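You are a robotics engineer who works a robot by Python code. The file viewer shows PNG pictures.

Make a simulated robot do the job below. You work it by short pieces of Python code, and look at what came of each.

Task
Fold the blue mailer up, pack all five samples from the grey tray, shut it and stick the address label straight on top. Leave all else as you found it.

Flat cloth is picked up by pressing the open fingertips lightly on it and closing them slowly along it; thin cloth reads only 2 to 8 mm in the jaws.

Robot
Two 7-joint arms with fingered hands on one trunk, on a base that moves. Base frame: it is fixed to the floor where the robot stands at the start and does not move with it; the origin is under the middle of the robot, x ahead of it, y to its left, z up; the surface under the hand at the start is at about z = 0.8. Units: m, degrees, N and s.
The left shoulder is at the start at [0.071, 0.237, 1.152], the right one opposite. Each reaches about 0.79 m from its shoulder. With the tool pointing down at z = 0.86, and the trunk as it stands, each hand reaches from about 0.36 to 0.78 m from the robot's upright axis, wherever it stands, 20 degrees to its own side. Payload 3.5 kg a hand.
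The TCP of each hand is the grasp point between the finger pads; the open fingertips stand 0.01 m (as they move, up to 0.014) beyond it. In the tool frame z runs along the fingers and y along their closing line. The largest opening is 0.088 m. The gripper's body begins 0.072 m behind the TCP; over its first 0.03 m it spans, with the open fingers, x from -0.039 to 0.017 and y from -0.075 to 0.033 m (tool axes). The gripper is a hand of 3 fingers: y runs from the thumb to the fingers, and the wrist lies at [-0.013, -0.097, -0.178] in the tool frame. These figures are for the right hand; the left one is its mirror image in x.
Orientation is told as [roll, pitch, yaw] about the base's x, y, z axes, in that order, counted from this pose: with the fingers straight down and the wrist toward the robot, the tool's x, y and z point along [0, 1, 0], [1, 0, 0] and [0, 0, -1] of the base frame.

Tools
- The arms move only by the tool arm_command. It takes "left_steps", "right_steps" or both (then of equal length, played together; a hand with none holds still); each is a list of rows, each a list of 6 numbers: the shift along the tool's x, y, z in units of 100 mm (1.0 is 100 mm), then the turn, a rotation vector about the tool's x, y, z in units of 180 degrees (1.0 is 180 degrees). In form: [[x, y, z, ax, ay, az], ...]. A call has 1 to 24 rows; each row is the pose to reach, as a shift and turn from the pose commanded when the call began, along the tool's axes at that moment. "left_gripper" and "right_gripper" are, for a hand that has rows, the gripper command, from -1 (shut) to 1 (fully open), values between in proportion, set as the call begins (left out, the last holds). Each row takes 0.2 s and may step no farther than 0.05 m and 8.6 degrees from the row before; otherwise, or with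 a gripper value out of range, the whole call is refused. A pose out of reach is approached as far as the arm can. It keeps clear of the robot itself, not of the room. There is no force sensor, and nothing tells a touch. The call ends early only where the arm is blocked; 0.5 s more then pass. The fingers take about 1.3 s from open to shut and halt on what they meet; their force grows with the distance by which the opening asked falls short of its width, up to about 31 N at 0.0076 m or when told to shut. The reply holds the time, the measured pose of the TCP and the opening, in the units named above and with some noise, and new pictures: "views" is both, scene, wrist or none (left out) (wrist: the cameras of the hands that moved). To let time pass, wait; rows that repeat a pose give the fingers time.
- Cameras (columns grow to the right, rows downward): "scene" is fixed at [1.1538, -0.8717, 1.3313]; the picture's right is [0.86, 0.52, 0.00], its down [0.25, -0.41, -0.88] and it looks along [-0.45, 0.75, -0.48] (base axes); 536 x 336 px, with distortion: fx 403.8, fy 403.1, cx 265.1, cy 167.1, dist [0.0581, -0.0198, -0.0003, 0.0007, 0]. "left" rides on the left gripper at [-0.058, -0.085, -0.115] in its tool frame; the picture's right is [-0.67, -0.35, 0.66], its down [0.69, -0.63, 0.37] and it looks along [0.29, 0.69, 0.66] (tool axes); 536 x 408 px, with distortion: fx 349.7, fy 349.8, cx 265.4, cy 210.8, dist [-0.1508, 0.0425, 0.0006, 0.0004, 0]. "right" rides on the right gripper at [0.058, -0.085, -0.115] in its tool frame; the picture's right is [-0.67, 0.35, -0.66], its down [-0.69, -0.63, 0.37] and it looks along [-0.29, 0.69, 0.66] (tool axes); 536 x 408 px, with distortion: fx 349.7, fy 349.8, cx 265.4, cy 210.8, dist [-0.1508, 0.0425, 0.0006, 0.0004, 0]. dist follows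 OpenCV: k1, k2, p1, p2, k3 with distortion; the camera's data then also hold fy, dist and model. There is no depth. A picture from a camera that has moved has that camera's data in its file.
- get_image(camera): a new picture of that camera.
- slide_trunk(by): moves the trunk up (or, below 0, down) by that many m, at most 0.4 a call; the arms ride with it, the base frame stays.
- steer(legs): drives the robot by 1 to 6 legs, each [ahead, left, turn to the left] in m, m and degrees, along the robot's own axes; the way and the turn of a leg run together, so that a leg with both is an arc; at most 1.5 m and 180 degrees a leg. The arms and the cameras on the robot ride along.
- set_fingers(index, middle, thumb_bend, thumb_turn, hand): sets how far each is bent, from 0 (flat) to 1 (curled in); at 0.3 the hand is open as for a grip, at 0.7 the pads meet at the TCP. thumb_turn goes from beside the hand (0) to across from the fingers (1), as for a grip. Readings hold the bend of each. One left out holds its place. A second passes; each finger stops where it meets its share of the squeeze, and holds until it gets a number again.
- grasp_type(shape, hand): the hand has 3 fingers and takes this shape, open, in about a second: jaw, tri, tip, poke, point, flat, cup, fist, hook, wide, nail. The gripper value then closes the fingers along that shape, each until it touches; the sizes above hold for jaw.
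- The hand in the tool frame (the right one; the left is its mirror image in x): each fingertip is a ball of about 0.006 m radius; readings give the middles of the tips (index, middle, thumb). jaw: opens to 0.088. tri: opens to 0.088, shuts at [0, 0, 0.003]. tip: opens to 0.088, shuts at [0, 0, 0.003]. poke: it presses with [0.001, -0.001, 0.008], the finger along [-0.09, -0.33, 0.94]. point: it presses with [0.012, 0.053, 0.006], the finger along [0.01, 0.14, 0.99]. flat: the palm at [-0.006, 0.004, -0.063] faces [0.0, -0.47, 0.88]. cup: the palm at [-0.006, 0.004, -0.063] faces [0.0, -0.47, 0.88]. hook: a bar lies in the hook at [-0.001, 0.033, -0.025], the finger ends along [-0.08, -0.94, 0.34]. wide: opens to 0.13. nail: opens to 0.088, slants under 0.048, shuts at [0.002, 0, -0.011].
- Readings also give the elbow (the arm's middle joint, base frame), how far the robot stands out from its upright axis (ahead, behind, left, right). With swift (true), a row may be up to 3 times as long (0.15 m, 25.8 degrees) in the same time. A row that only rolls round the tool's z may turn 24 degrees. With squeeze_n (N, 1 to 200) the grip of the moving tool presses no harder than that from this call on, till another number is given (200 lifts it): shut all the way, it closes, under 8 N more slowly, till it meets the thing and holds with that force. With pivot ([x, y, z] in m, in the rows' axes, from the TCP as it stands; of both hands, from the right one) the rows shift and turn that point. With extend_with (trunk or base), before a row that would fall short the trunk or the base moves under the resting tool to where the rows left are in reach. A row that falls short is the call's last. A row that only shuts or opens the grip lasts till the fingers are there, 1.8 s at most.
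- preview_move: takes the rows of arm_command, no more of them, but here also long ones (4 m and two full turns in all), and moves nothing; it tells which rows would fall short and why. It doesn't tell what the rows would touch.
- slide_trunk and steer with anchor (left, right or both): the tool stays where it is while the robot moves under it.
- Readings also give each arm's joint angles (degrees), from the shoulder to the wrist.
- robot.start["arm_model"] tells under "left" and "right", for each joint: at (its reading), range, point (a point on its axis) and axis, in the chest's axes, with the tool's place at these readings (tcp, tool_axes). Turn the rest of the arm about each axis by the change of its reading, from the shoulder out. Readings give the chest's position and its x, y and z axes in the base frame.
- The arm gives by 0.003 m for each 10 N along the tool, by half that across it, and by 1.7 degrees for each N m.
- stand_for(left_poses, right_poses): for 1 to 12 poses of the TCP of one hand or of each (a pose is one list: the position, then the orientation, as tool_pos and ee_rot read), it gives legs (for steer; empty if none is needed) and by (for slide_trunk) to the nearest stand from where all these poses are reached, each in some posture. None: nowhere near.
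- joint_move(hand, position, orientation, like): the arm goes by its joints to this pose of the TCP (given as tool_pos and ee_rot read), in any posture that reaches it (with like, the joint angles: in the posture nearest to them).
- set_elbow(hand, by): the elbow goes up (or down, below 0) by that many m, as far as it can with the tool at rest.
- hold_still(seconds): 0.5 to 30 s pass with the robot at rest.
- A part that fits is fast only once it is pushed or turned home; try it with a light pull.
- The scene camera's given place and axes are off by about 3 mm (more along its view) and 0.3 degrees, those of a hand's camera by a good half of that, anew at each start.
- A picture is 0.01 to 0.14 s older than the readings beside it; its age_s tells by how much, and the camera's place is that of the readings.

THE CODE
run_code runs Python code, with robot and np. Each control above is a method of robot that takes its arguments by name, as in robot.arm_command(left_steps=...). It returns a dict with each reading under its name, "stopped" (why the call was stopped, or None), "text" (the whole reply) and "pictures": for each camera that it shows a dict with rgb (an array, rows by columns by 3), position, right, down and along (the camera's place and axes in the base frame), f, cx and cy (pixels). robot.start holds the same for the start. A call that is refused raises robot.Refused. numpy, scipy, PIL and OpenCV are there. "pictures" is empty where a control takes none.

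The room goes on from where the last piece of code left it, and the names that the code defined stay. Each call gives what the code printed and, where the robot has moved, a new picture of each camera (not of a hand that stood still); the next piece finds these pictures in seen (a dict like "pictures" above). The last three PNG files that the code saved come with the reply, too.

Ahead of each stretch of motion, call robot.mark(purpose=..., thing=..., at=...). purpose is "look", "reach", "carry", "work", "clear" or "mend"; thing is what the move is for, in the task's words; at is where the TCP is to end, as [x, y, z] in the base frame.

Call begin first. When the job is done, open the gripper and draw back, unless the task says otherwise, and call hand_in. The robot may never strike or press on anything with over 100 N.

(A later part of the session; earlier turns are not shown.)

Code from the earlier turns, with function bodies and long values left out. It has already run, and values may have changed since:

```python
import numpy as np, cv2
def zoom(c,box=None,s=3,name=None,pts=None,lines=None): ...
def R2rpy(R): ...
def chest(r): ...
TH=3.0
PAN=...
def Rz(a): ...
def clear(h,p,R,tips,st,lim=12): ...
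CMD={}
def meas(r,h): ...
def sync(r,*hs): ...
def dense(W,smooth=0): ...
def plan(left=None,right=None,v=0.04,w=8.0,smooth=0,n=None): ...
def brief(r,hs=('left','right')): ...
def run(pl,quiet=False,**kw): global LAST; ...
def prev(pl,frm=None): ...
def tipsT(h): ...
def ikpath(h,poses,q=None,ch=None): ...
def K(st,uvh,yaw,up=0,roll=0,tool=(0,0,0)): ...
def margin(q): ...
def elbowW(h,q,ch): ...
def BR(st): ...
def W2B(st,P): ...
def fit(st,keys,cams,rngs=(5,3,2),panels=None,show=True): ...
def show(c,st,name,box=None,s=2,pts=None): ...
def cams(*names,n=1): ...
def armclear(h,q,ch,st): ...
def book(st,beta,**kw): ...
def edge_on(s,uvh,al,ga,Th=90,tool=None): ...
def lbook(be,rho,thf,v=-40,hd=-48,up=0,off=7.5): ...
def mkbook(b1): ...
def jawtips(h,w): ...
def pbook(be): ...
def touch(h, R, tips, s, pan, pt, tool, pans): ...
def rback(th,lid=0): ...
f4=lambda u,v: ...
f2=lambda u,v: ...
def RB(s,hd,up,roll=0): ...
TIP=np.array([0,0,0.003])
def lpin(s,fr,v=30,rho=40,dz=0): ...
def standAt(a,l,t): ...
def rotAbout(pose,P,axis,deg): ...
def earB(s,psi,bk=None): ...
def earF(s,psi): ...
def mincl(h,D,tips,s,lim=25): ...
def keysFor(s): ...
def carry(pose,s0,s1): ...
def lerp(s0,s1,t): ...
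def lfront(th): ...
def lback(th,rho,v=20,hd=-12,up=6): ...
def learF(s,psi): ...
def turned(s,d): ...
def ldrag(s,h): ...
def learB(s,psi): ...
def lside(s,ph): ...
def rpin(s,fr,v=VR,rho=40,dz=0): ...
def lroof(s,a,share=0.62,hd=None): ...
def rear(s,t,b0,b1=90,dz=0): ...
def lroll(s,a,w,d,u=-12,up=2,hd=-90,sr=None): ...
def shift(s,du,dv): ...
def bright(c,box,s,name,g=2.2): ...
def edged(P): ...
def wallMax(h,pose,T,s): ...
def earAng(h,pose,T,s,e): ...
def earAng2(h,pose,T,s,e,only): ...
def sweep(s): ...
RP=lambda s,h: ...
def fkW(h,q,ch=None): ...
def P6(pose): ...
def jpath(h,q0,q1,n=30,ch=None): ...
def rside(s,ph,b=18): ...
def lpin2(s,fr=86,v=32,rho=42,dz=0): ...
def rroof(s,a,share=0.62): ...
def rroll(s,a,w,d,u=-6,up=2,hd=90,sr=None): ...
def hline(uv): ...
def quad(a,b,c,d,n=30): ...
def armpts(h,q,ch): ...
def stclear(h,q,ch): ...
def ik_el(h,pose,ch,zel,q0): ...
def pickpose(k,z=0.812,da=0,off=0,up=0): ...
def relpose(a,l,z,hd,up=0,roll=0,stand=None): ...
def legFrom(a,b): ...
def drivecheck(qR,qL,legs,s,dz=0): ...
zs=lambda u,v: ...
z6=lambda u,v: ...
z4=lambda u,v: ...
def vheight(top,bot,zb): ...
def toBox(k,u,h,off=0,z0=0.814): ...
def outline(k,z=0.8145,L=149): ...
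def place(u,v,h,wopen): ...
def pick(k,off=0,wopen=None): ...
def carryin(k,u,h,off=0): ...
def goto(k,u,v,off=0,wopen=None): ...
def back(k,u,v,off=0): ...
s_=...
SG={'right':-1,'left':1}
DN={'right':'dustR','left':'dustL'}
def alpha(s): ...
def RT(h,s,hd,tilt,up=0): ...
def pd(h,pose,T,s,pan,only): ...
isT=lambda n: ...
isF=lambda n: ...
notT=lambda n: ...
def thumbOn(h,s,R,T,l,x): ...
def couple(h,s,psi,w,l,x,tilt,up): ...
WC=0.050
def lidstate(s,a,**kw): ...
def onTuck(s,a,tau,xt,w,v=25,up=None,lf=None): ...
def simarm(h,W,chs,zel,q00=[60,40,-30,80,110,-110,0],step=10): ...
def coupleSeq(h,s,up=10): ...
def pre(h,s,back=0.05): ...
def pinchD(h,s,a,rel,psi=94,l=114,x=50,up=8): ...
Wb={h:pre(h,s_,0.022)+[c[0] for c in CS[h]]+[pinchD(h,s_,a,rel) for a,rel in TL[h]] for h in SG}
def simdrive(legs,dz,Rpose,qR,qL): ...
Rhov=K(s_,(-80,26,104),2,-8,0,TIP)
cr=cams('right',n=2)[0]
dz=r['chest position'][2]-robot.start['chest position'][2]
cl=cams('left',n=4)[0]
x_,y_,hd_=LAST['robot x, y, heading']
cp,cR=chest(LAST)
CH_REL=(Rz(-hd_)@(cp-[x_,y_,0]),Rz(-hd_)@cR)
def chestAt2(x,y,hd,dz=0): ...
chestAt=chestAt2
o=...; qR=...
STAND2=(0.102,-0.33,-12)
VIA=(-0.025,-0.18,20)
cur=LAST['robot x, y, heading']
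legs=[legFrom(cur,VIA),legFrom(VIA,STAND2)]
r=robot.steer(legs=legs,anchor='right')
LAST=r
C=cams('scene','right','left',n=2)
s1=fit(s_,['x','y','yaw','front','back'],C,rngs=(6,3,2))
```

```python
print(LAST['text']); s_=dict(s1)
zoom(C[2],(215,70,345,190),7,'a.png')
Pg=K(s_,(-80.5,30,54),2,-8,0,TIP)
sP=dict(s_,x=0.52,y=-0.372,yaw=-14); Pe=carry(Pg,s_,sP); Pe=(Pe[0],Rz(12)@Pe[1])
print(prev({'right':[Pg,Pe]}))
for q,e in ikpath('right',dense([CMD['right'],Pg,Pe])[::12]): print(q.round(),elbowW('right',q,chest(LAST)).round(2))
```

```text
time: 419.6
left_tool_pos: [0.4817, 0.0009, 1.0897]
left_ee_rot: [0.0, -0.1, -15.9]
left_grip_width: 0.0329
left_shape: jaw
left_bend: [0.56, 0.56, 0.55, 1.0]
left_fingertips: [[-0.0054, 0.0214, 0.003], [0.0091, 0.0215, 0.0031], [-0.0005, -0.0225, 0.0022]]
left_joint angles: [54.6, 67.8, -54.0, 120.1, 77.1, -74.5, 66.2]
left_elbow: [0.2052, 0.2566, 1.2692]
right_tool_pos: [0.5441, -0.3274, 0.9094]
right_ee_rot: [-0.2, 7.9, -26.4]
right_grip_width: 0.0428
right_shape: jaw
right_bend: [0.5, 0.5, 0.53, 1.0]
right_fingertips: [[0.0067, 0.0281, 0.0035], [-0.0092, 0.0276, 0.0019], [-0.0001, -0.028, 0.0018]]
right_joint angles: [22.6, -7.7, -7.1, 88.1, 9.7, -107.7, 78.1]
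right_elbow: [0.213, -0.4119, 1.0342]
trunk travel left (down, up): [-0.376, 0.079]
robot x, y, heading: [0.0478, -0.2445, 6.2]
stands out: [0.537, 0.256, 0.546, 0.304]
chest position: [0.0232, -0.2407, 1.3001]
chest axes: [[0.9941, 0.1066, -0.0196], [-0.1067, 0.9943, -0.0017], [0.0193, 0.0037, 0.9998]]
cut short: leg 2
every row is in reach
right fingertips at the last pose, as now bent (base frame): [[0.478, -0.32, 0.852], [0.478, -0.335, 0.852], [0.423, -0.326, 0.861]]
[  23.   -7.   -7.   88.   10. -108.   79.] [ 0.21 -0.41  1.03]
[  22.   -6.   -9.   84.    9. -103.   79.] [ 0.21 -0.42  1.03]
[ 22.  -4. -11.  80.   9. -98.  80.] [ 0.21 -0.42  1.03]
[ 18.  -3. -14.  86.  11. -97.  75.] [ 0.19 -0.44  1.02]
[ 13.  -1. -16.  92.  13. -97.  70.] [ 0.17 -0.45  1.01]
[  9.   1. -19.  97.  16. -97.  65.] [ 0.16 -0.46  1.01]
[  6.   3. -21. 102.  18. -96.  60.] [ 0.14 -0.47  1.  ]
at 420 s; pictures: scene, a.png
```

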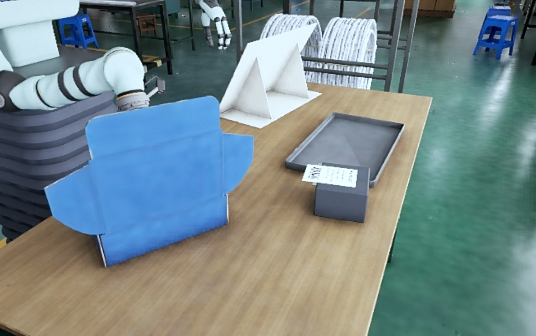

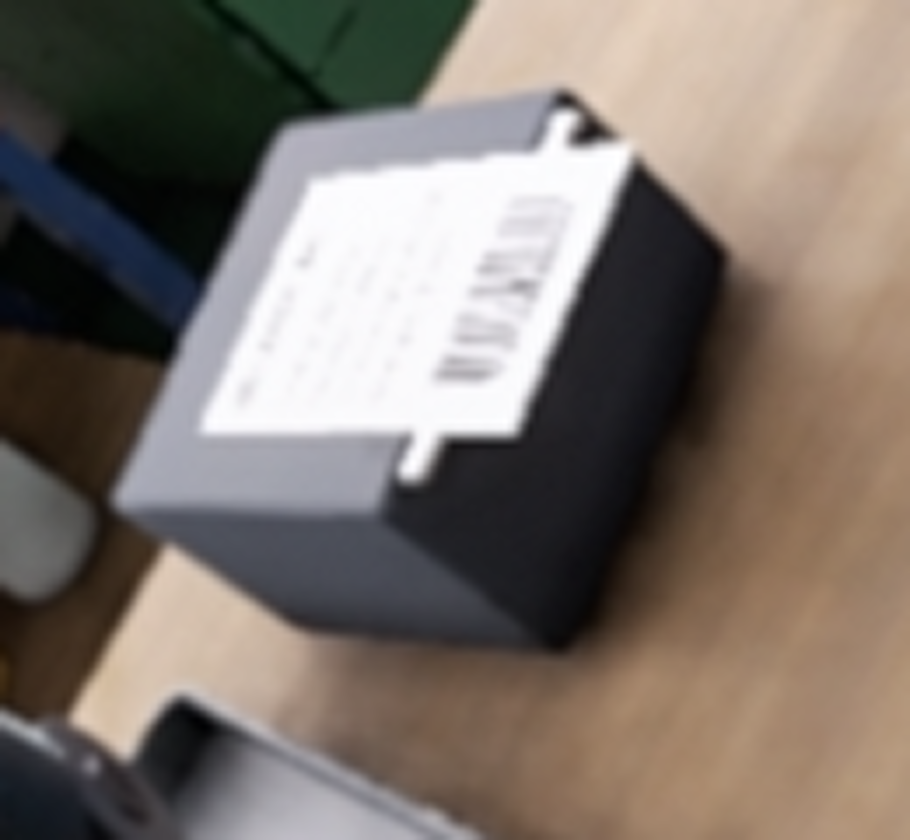

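```python
cLab1=cams('left',n=6)[0]
robot.mark(purpose='mend',thing='blue mailer',at=[float(x) for x in Rhov[0]])
r=robot.set_elbow(hand='right',by=0.09); LAST=r; print(r['stopped'],r['right_elbow'],r['right_joint angles'])
leg=legFrom(r['robot x, y, heading'],STAND2)
o,qR,chs=simdrive([leg],0,CMD['right'],np.array(r['right_joint angles']),np.array(r['left_joint angles'])); print(leg,o,qR.round(),elbowW('right',qR,chs))
robot.mark(purpose='reach',thing='blue mailer',at=[float(x) for x in Rhov[0]])
r=robot.steer(legs=[leg],anchor='right'); LAST=r; print(r['stopped'],r['robot x, y, heading'],r['time'])
sync(r,'left','right'); brief(r); print(r['right_elbow'],r['left_elbow'],r['chest position'])
C=cams('scene','right','left',n=2)
s1=fit(s_,['x','y','yaw','front','back'],C,rngs=(6,3,2)); print(W2B(s1,CMD['right'][0]))
```

```text
None [0.3283, -0.5571, 1.1267] [44.8, 30.8, -57.2, 89.6, 58.4, -108.2, 125.7]
[0.058808147980860766, -0.08309207803270724, -18.2] [ 0.141  0.17   0.16   0.05  21.916] [  55.   -1.  -66.   68.   53. -106.  122.] [ 0.3194 -0.5467  1.1266]
None [0.0983, -0.3296, -12.3] 424.4
left t 424.4 [ 0.5899 -0.2323  1.0889] [  0.1  -0.1 -34.1] err mm [0. 0. 0.] deg 0.0 w 0.0329 q [ 55  68 -54 120  77 -74  66]
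right t 424.4 [ 0.5444 -0.3285  0.9081] [  0.    7.9 -26.4] err mm [0. 0. 0.] deg 0.0 w 0.0428 q [  55    0  -67   70   54 -107  124]
[0.3191, -0.5484, 1.1294] [0.4061, 0.097, 1.2687] [0.0769, -0.3189, 1.3013]
{'x': (0.6004, 1.0), 'y': (-0.3895, 0.5), 'yaw': (-27.8, 0.2), 'front': (88.0, 0.8), 'back': (85.0, 0.3)} n 220 med 0.55
[-77.9915  27.8345 106.3   ]
at 424 s; pictures: scene, left
```

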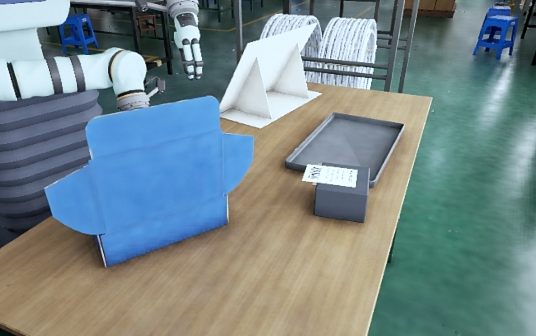

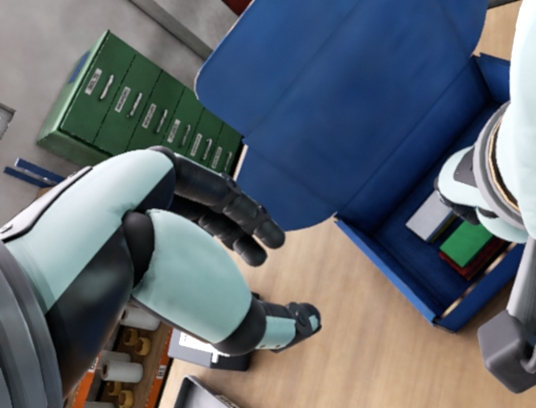

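```python
s_=dict(s1)
Pg=K(s_,(-80.5,30,54),2,-8,0,TIP)
sP=dict(s_,x=0.52,y=-0.372,yaw=-14); Pe=carry(Pg,s_,sP); Pe=(Pe[0],Rz(10)@Pe[1])
Lmid=K(sP,(10,185,262),-62,8,0)
print(prev({'right':[Pg,Pe],'left':[CMD['left'],Lmid]}).split('\n')[0])
robot.mark(purpose='reach',thing='front wall of the mailer',at=[float(x) for x in Pg[0]])
r=run(plan(right=[Pg],n=3),right_gripper=2*0.028/0.088-1,quiet=True)
r=run({'right':[Pg]},right_gripper=-1,squeeze_n=200)
robot.mark(purpose='carry',thing='blue mailer',at=[float(x) for x in Pe[0]])
r=run(plan(right=[Pe],left=[Lmid],n=7),left_gripper=2*WC/0.088-1)
C=cams('scene','right','left',n=3)
hold=meas(r,'right')[0]
best=None
for d in(-8,-4,0,4,8):
    g=dict(turned(sP,d),front=86); s1=fit(g,['x','y','yaw','front','back'],C,rngs=(6,3,2))
show(C[0],s1,'a.png',(0,30,280,320),3)
```

```text
every row is in reach
  > right joints allow a turn about the tool's z of: [20.0, -70.0]
right t 427.5 [ 0.5428 -0.3263  0.8597] [ -0.2   8.  -26. ] err mm [-0.8 -0.7  0.9] deg 0.2 w 0.0001 q [ 56  -2 -75  61  51 -94 122]
  > left joints allow a turn about the tool's z of: [230.0, -110.0]
  > right joints allow a turn about the tool's z of: [50.0, -60.0]
left t 429.4 [ 0.574  -0.1959  1.0638] [  0.   -8.4 -76. ] err mm [-0.5 -1.   0. ] deg 0.4 w 0.0479 q [ 41  74 -46 109 115 -53 -19]
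right t 429.4 [ 0.4484 -0.3248  0.859 ] [ 0.   7.7 -1.9] err mm [-1.2 -1.3  0.2] deg 0.3 w 0.0001 q [ 50  11 -84  91  47 -95 115]
{'x': (0.5146, 1.2), 'y': (-0.3863, 0.5), 'yaw': (-21.1, 0.4), 'front': (80.9, 1.0), 'back': (85.0, 0.4)} n 94 med 0.72
{'x': (0.5153, 1.4), 'y': (-0.3766, 0.9), 'yaw': (-18.5, 0.3), 'front': (84.5, 1.2), 'back': (85.4, 0.4)} n 100 med 0.76
{'x': (0.516, 1.2), 'y': (-0.3653, 0.5), 'yaw': (-12.1, 0.3), 'front': (90.3, 1.0), 'back': (83.8, 0.4)} n 137 med 0.72
{'x': (0.5233, 0.6), 'y': (-0.3653, 0.4), 'yaw': (-8.5, 0.2), 'front': (85.8, 0.7), 'back': (84.9, 0.2)} n 187 med 0.66
{'x': (0.5208, 0.4), 'y': (-0.3608, 0.3), 'yaw': (-5.5, 0.1), 'front': (91.3, 0.5), 'back': (84.5, 0.1)} n 272 med 0.56
at 429 s; pictures: scene, right, left, a.png
```

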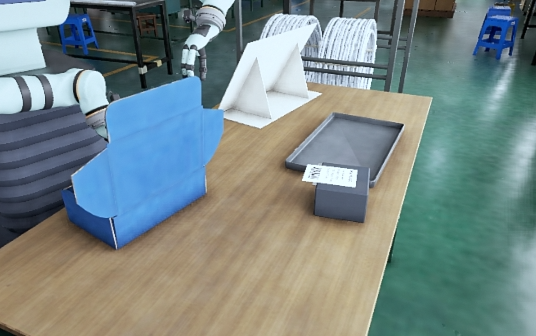

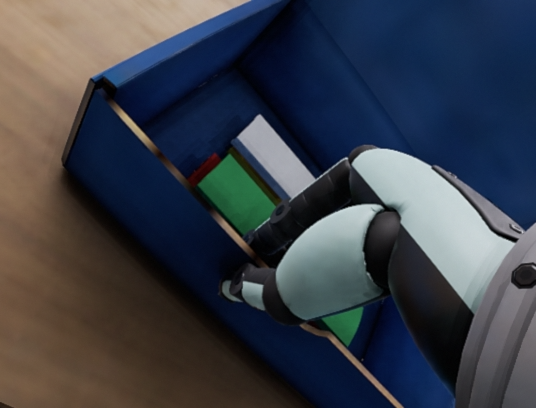

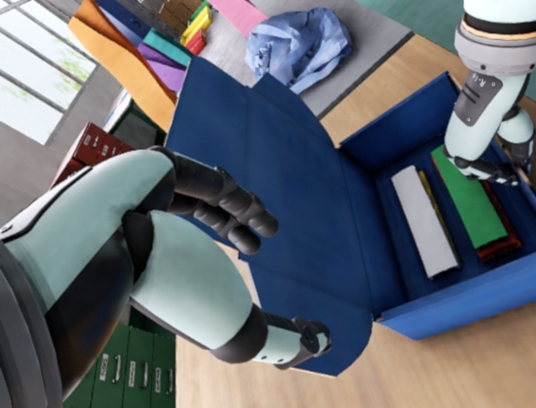

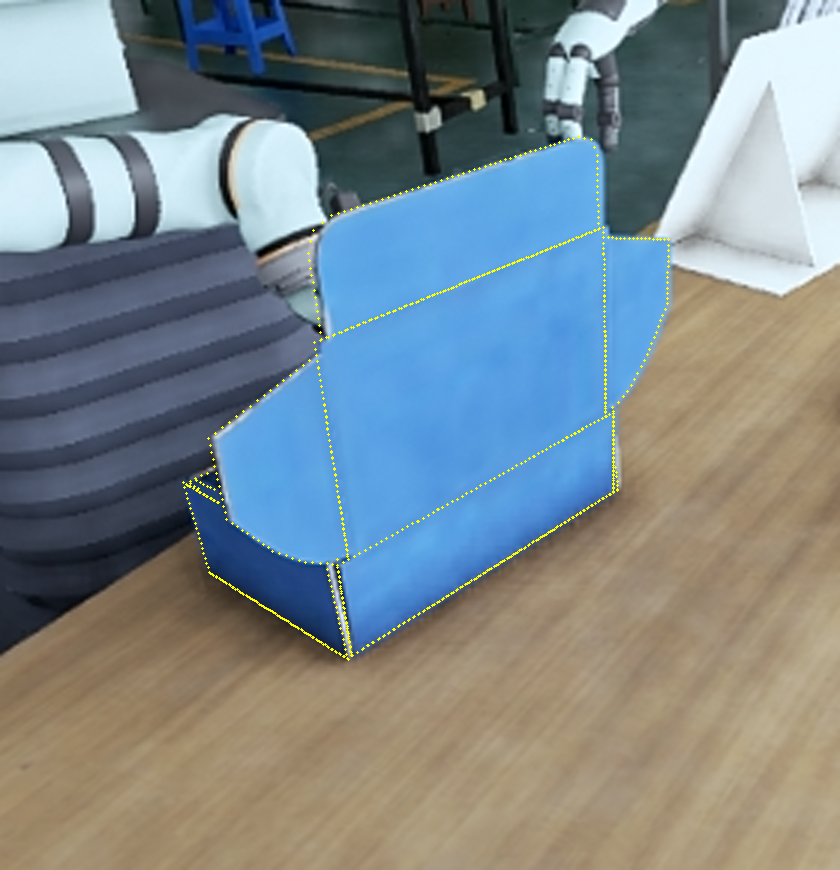

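```python
C=cams('scene','right','left',n=5)
s1=fit(s1,['x','y','yaw','front','back','lid','tuck'],C,rngs=(6,4,3,2,2))
show(C[0],s1,'a.png',(40,50,260,270),4); show(C[2],s1,'c.png')
sRef=dict(s_); hold=meas(LAST,'right')[0]; chs=chest(LAST)
for d in(0,-5,-9):
    sN=turned(s1,d); print(d,round(sN['x'],3),round(sN['y'],3))
    for h in('right','left'):
        W=[CMD[h]]
        if h=='right': W+=[K(sN,(-80,30,110),2,-8,0),K(sN,(20,-170,230),90,10,0)]
        W+=[carry(p_,sRef,sN) for p_ in Wb[h]]; D=dense(W)[::10]+[W[-1]]; Q=ikpath(h,D); QQ=np.array([q for q,_ in Q])
        i=int(np.argmin([margin(q) for q in QQ]))
        print('   ',h,'worst',QQ[i].round().astype(int),i,len(QQ),'end',QQ[-1].round().astype(int),'err',round(max(e for _,e in Q),4),'min|q6|',np.abs(QQ[:,5]).min().round(),'q4',QQ[:,3].min().round(),'stand',round(min(stclear(h,q,chs) for q in QQ[::3]),2))
```

```text
{'x': (0.5209, 0.4), 'y': (-0.3609, 0.3), 'yaw': (-5.5, 0.1), 'front': (91.3, 0.5), 'back': (84.9, 0.7), 'lid': (-0.3, 1.0), 'tuck': (-1.1, 1.5)} n 276 med 0.55
0 0.521 -0.361
    right worst [ 62  34 -53  61 139 -98 -62] 25 60 end [ 12  41 -50 110  40 -16 -68] err 0.0002 min|q6| 16.0 q4 32.0 stand 0.44
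    left worst [  1  48 -31 122  50 -31 -57] 40 48 end [-10  40 -37 108  20  13 -88] err 0.0001 min|q6| 4.0 q4 62.0 stand 0.1
-5 0.517 -0.367
    right worst [ 62  33 -53  60 139 -99 -66] 27 59 end [  9  40 -50 114  16 -19 -44] err 0.0001 min|q6| 19.0 q4 49.0 stand 0.44
    left worst [  2  45 -28 119  66 -34 -75] 41 48 end [   3   51  -53  107   48   24 -111] err 0.0001 min|q6| 5.0 q4 55.0 stand 0.1
-9 0.514 -0.372
    right worst [ 24  48 -57 120  26 -35 -17] 55 59 end [  7  40 -52 116  -1 -23 -25] err 0.0002 min|q6| 23.0 q4 59.0 stand 0.44
    left worst [ -16   -5    7  103  105  -71 -158] 48 49 end [ -16   -5    7  103  105  -71 -158] err 0.0002 min|q6| 21.0 q4 48.0 stand 0.11
at 429 s; pictures: a.png, c.png
```

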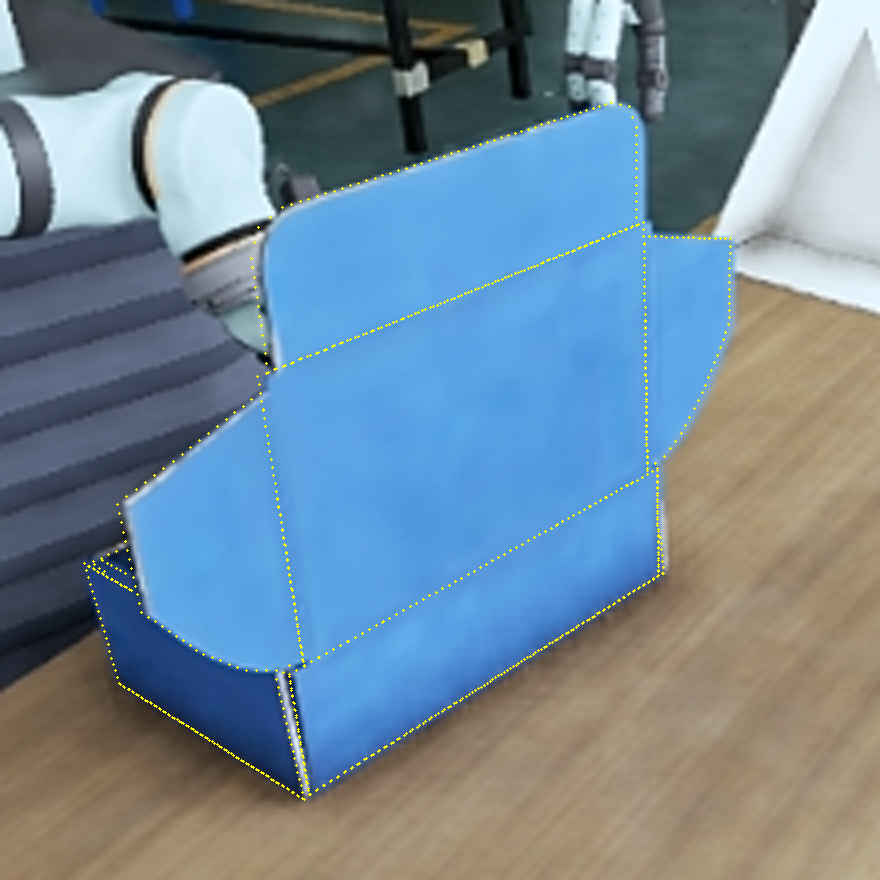

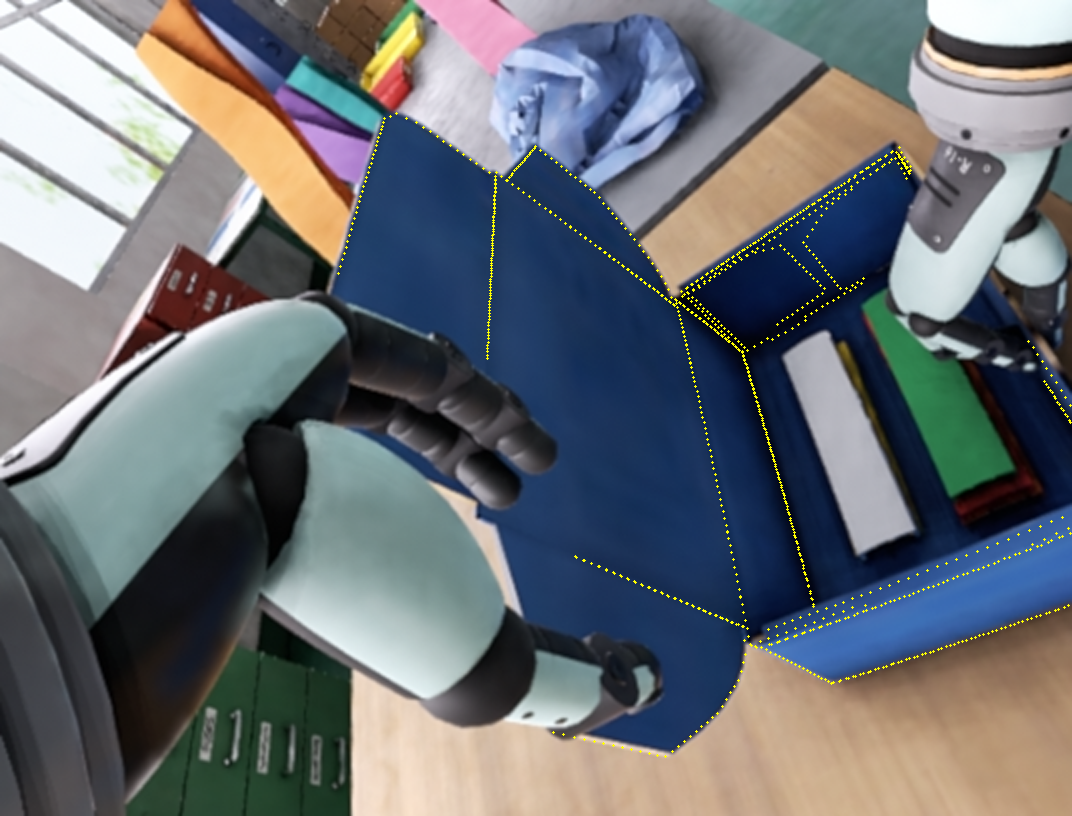

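```python
s_=fit(dict(s1,lid=0,tuck=0),['x','y','yaw','front','back'],C[1:],rngs=(3,2,2))
CS={h:coupleSeq(h,s_) for h in SG}
PRE={h:pre(h,s_,0.034) for h in SG}
pR,RR=CMD['right']
WR=[(pR+[0,0,0.025],RR),K(s_,(-72,0,115),14,-4,0),K(s_,(0,-140,215),80,8,0),(PRE['right'][0][0]+BR(s_)@[-0.03,-0.012,0.008],RT('right',s_,116,10,10)),PRE['right'][0]]
WL=[(PRE['left'][0][0]+BR(s_)@[-0.03,0.012,0.008],RT('left',s_,116,10,10)),PRE['left'][0]]
pl=plan(right=WR,left=WL,v=0.045,w=8.3,smooth=10); print(len(pl['right']),prev(pl).split('\n')[:2])
for h in SG:
    T=jawtips(h,WC); print(h,mincl(h,dense(pl[h][2:]),T,s_,20),'down',mincl(h,dense(PRE[h]),T,s_,20))
    print(ikpath(h,pl[h])[-1][0].round())
```

```text
{'x': (0.5206, 0.4), 'y': (-0.3609, 0.3), 'yaw': (-5.6, 0.1), 'front': (91.4, 0.5), 'back': (84.6, 0.2)} n 175 med 0.68
17 ['every row is in reach', 'left fingertips at the last pose, as now bent (base frame): [[0.601, -0.248, 1.027], [0.611, -0.258, 1.03], [0.648, -0.207, 1.026]]']
right {'dustR': (12.7, 'm3', 215), 'lid': (12.6, 'm3', 215), 'tuck': (14.1, 'm3', 215)} down {'lid': (6.3, 'm3', 16), 'tuck': (14.1, 'm3', 0), 'dustR': (5.2, 't2', 16)}
[  70.   22.  -50.   38.  142. -115.  -75.]
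left {'dustL': (12.7, 'm3', 94), 'lid': (12.6, 'm3', 94), 'tuck': (14.1, 'm3', 94)} down {'lid': (6.3, 'm3', 17), 'tuck': (14.1, 'm3', 0), 'dustL': (5.2, 't2', 17)}
[  53.   42.  -38.   66.  139. -113.  -63.]
at 429 s; pictures: scene
```

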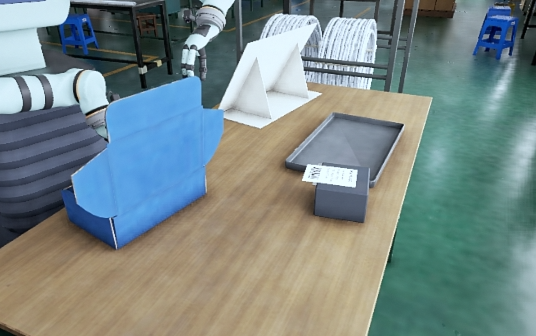

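```python
robot.mark(purpose='reach',thing='dust flaps of the lid',at=[float(x) for x in PRE['right'][1][0]])
pl['right']=[(pR,RR),(pR+[0,0,0.002],RR)]+pl['right']; pl['left']=[CMD['left']]*2+pl['left']
r=run(pl,right_gripper=2*WC/0.088-1)
C=cams('scene','right','left',n=4)
s1=fit(s_,['x','y','yaw','back'],C[1:],rngs=(5,3,2))
show(C[0],s1,'a.png',(0,0,280,270),3); show(C[1],s1,'b.png'); show(C[2],s1,'c.png')
for h in SG: print(h,clear(h,*meas(r,h),tipsT(h),s1,25),tipsT(h)[:,1])
```

```text
> left joints allow a turn about the tool's z of: [160.0, -180.0]
  > right joints allow a turn about the tool's z of: [80.0, -20.0]
left t 435.3 [ 0.6263 -0.2265  1.0298] [   9.3   -2.8 -134.6] err mm [-0.5  0.3  1. ] deg 0.2 w 0.0479 q [  57   48  -50   68  144 -104  -68]
right t 435.3 [ 0.5984 -0.5127  1.0304] [ -9.1  -2.8 123.6] err mm [-0.4  0.3  1.6] deg 0.2 w 0.0495 q [  73   25  -61   41  149 -110  -78]
{'x': (0.519, 0.2), 'y': (-0.3589, 0.4), 'yaw': (-4.7, 0.1), 'back': (84.5, 0.1)} n 196 med 0.49
right {'lid': (13.7, 'm3'), 'tuck': (15.3, 'm3'), 'dustR': (14.1, 'm3')} [ 0.0318  0.0314 -0.0321]
left {'lid': (9.4, 'm3'), 'tuck': (10.4, 'm3'), 'dustL': (9.9, 'm3')} [ 0.0303  0.0301 -0.0312]
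at 435 s; pictures: scene, right, left, a.png, b.png, c.png
```

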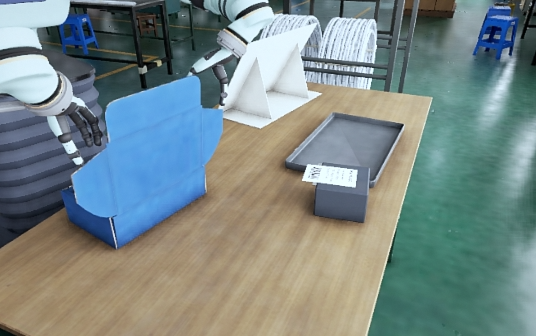

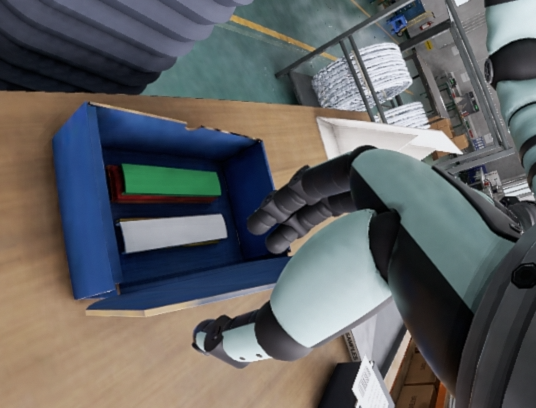

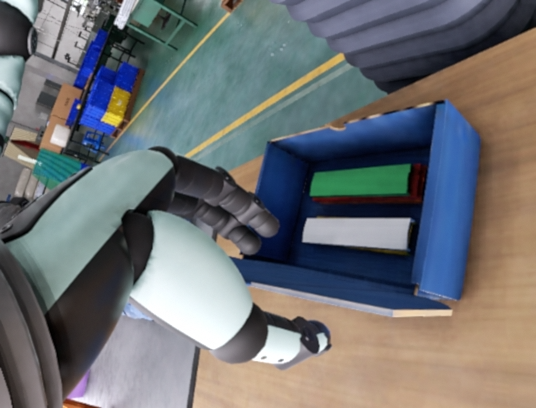

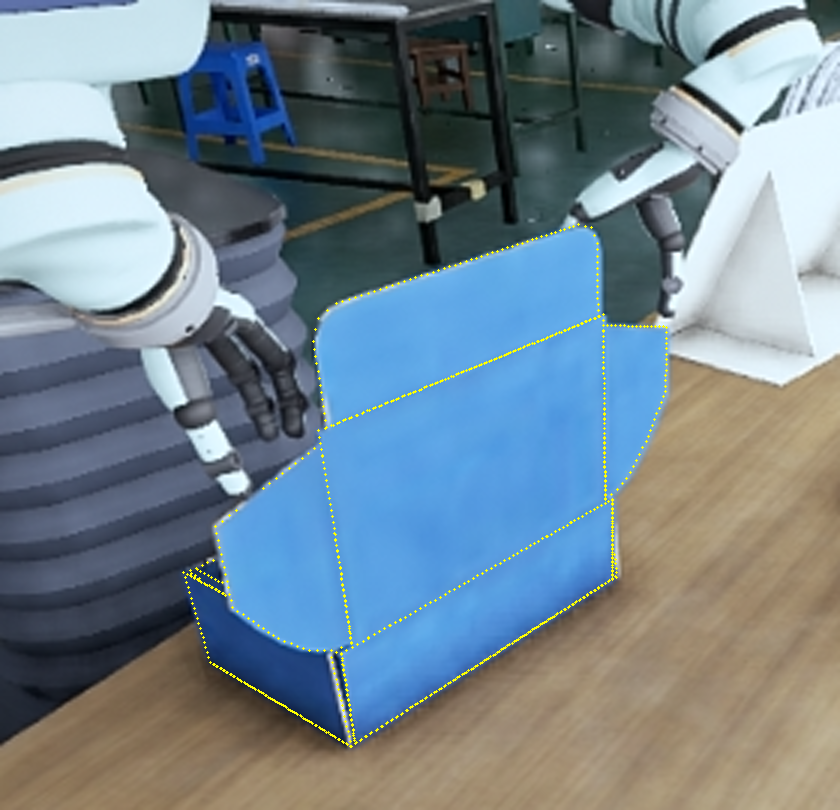

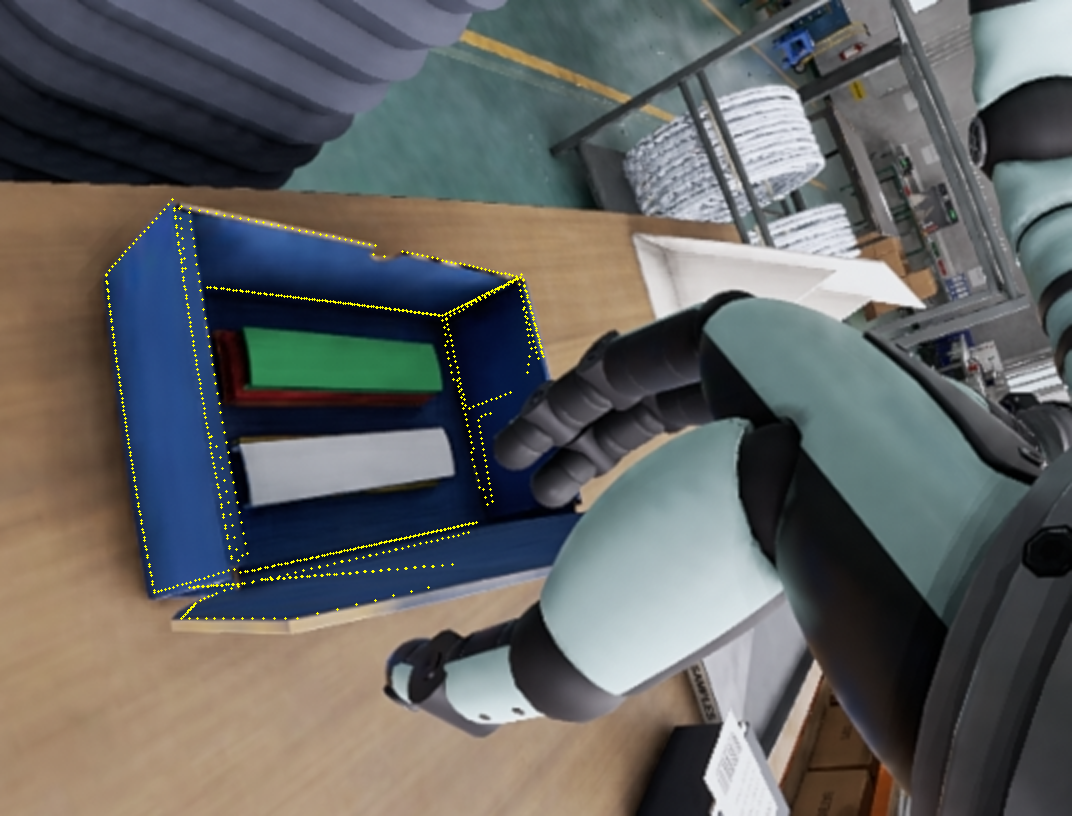

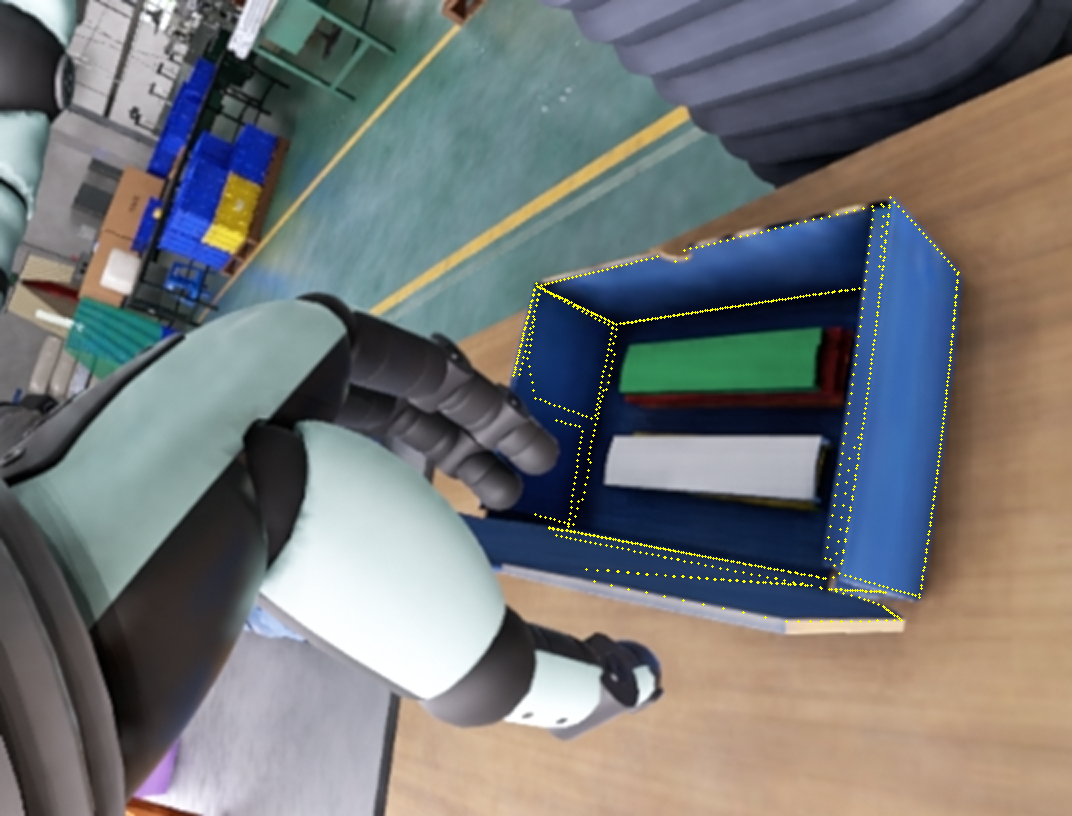

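```python
import inspect
cs=cams('scene','right','left')
print(type(cs))
for i,c in enumerate(cs if isinstance(cs,(list,tuple)) else cs.values()):
    show(c,s1,'v%d.png'%i,None,2)
print({k:(np.round(v[0],4),np.round(R2rpy(v[1]),1)) for k,v in CMD.items()})
print(PAN.keys())
for k,v in PAN.items(): print(k,v)
```

```text
<class 'list'>
{'left': (array([ 0.6268, -0.2268,  1.0288]), array([   9.1,   -2.8, -134.6])), 'right': (array([ 0.5988, -0.513 ,  1.0288]), array([ -9.1,  -2.8, 123.4]))}
dict_keys(['base', 'front', 'back', 'lid', 'tuck', 'dustL', 'dustR', 'eBL', 'eBR', 'eFL', 'eFR', 'outL', 'strL', 'inL', 'outR', 'strR', 'inR'])
base (None, None, None, [(-79, -125.5), (79, -125.5), (79, 125.5), (-79, 125.5)])
front ('base', (-79, 0), (0, 1), [(-79, -122), (-79, 122), (-156, 122), (-156, 10), (-147, 4), (-147, -4), (-156, -10), (-156, -122)])
back ('base', (79, 0), (0, -1), [(79, -122), (155, -122), (155, 122), (79, 122)])
lid ('back', (155, 0), (0, -1), [(155, -114), (311, -114), (311, 114), (155, 114)])
tuck ('lid', (311, 0), (0, -1), [(311, -109), (364, -109), (376, -104), (381, -92), (381, 92), (376, 104), (364, 109), (311, 109)])
dustL ('lid', (0, 114), (1, 0), [(158, 114), (161, 128), (170, 142), (190, 160), (226, 182), (280, 182), (303, 114)])
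dustR ('lid', (0, -114), (-1, 0), [(158, -114), (161, -128), (170, -142), (190, -160), (226, -182), (280, -182), (303, -114)])
eBL ('back', (0, 122), (1, 0), [(82, 122), (82, 194), (85, 197), (138, 197), (151, 173), (154, 122)])
eBR ('back', (0, -122), (-1, 0), [(82, -122), (82, -194), (85, -197), (138, -197), (151, -173), (154, -122)])
eFL ('front', (0, 122), (1, 0), [(-82, 122), (-82, 194), (-85, 197), (-138, 197), (-151, 173), (-154, 122)])
eFR ('front', (0, -122), (-1, 0), [(-82, -122), (-82, -194), (-85, -197), (-138, -197), (-151, -173), (-154, -122)])
outL ('base', (0, 125.5), (1, 0), [(-80, 125.5), (-80, 202), (80, 202), (80, 125.5)])
strL ('outL', (0, 202), (1, 0), [(-75, 202), (-75, 209), (75, 209), (75, 202)])
inL ('strL', (0, 209), (1, 0), [(-75, 209), (-74, 284), (-57, 284), (-55, 287), (-28, 287), (-26, 284), (26, 284), (28, 287), (55, 287), (57, 284), (74, 284), (75, 209)])
outR ('base', (0, -125.5), (-1, 0), [(-80, -125.5), (-80, -202), (80, -202), (80, -125.5)])
strR ('outR', (0, -202), (-1, 0), [(-75, -202), (-75, -209), (75, -209), (75, -202)])
inR ('strR', (0, -209), (-1, 0), [(-75, -209), (-74, -284), (-57, -284), (-55, -287), (-28, -287), (-26, -284), (26, -284), (28, -287), (55, -287), (57, -284), (74, -284), (75, -209)])
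at 435 s; pictures: v0.png, v1.png, v2.png
```

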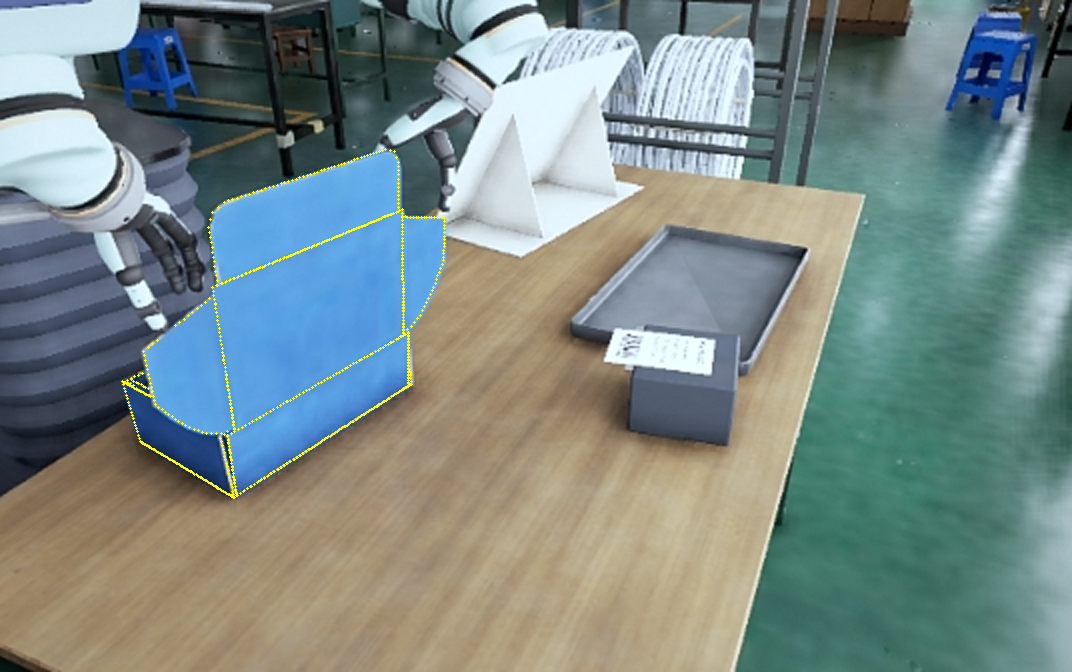

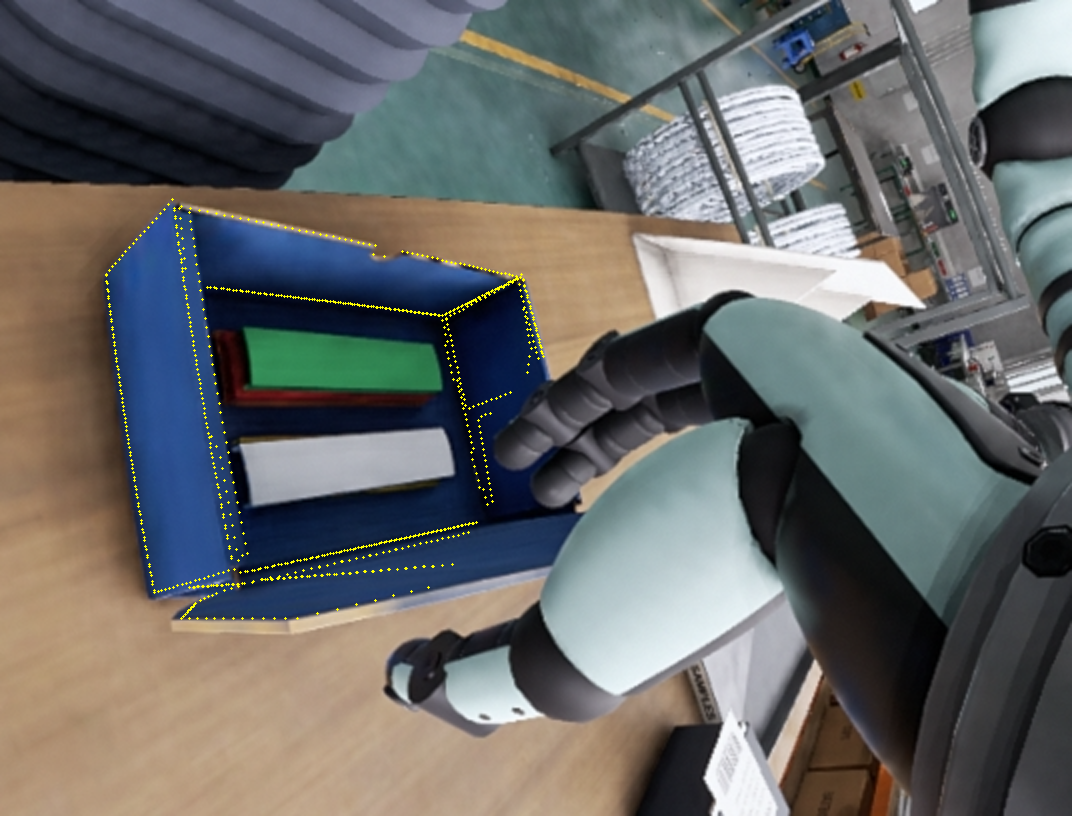

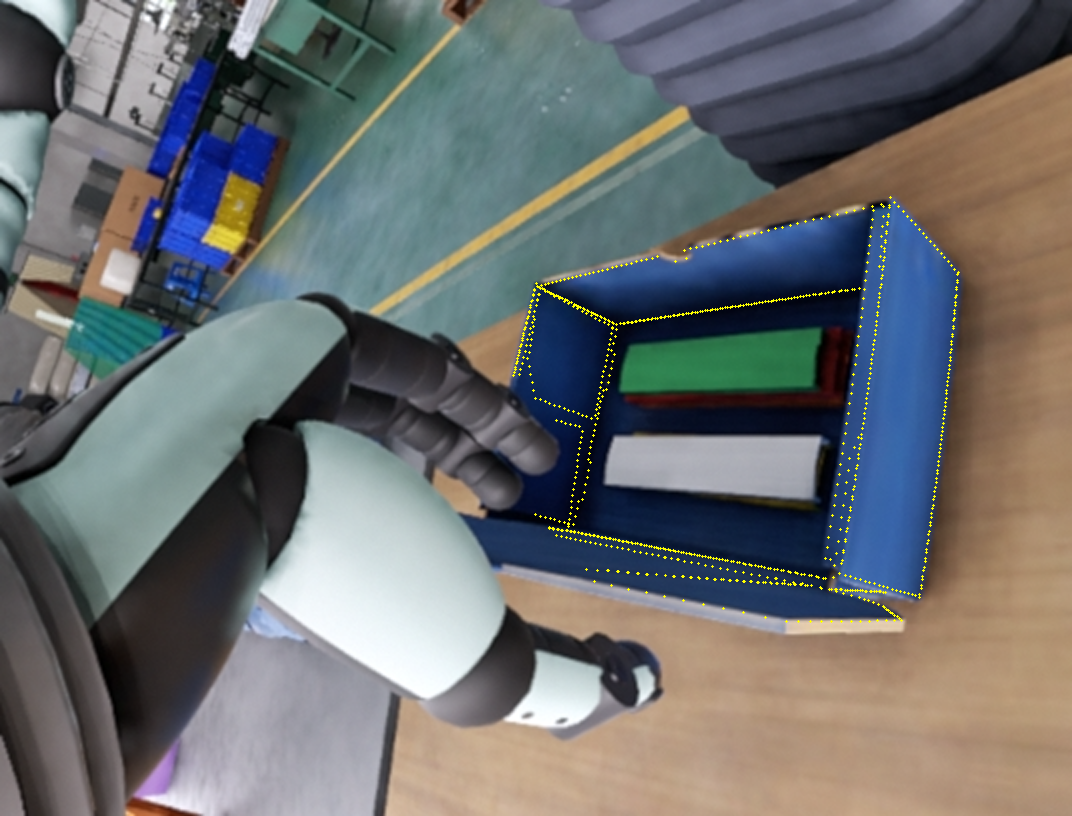

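```python
s_=dict(s1)
CS={h:coupleSeq(h,s_) for h in('left','right')}
for h in CS:
    print(h,'PRE old',[ (np.round(W2B(s_,p[0]),1),np.round(R2rpy(p[1]),1)) for p in PRE[h]])
    T=jawtips(h,WC)
    for pose,s,hd in CS[h]:
        c=clear(h,*pose,T,s,30)
        print(h,s[DN[h]],hd,np.round(W2B(s_,pose[0]),1),'tips',np.round(W2B(s_,pose[0]+T@pose[1].T),0).tolist(),{k:(round(v[0],1),v[1]) for k,v in c.items()})
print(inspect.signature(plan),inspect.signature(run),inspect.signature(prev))
print(TIP,TH)
```

```text
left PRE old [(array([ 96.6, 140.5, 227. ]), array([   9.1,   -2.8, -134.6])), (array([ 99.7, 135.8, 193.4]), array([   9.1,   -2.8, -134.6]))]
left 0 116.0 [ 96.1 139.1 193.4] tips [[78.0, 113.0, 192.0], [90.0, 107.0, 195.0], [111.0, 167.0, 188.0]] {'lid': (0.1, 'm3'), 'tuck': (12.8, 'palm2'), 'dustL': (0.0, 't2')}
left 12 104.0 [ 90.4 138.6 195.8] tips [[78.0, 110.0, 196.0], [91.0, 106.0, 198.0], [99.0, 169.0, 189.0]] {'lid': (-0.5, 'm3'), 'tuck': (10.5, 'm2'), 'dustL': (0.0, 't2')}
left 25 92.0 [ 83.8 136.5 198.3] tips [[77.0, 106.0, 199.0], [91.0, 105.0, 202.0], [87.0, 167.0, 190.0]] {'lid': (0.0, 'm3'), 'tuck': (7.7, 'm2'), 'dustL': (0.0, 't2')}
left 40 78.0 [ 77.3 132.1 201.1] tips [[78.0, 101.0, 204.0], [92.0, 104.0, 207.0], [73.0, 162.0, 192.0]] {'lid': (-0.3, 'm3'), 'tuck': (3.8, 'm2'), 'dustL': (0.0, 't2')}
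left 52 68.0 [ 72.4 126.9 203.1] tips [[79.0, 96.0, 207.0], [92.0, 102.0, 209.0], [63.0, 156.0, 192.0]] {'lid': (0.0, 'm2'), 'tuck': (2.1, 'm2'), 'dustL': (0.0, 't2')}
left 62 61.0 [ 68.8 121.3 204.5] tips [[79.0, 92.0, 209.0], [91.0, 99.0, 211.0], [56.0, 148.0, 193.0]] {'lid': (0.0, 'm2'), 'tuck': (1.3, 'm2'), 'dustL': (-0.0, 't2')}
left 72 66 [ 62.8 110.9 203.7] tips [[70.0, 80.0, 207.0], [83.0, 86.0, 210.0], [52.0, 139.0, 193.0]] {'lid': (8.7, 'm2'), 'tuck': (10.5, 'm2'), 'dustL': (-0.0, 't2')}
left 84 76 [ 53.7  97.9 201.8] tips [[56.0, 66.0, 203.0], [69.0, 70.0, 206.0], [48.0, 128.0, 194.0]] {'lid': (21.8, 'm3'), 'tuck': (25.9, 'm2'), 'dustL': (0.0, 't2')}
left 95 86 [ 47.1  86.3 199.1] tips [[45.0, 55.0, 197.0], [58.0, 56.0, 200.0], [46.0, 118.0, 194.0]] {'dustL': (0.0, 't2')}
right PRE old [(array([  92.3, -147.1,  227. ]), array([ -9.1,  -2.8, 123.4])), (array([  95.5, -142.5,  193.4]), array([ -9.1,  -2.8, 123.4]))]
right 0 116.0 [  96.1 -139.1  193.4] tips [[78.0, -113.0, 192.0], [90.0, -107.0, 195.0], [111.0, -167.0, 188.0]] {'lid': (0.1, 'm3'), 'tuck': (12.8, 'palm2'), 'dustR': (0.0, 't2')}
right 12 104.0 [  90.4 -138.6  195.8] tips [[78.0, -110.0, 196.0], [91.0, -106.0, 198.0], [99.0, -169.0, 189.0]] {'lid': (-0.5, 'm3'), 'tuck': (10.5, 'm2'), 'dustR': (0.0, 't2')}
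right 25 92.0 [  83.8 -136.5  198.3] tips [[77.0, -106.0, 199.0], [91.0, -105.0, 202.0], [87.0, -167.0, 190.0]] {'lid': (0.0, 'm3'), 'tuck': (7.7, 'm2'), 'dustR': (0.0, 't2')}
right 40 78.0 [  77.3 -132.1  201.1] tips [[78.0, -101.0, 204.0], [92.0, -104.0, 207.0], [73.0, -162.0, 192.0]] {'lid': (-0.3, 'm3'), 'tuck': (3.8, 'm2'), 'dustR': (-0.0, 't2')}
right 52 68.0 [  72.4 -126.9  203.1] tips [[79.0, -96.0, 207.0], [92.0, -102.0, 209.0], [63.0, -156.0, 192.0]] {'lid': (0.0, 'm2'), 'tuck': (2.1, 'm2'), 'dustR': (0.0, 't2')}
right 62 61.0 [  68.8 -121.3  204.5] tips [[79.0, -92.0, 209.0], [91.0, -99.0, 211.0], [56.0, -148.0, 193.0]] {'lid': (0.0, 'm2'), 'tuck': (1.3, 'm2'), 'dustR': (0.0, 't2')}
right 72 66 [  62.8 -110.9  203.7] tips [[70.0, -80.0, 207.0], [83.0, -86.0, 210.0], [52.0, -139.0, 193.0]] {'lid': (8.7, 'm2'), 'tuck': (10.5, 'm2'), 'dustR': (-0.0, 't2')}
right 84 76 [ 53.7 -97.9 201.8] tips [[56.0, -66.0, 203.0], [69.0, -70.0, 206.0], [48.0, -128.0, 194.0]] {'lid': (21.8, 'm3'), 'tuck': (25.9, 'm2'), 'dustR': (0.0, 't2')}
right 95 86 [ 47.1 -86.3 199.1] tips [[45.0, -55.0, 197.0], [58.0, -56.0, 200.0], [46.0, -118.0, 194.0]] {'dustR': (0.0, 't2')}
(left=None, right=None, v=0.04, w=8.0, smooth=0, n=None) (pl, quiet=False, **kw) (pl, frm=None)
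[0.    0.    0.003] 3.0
at 435 s; pictures: none, as the robot has not moved
```

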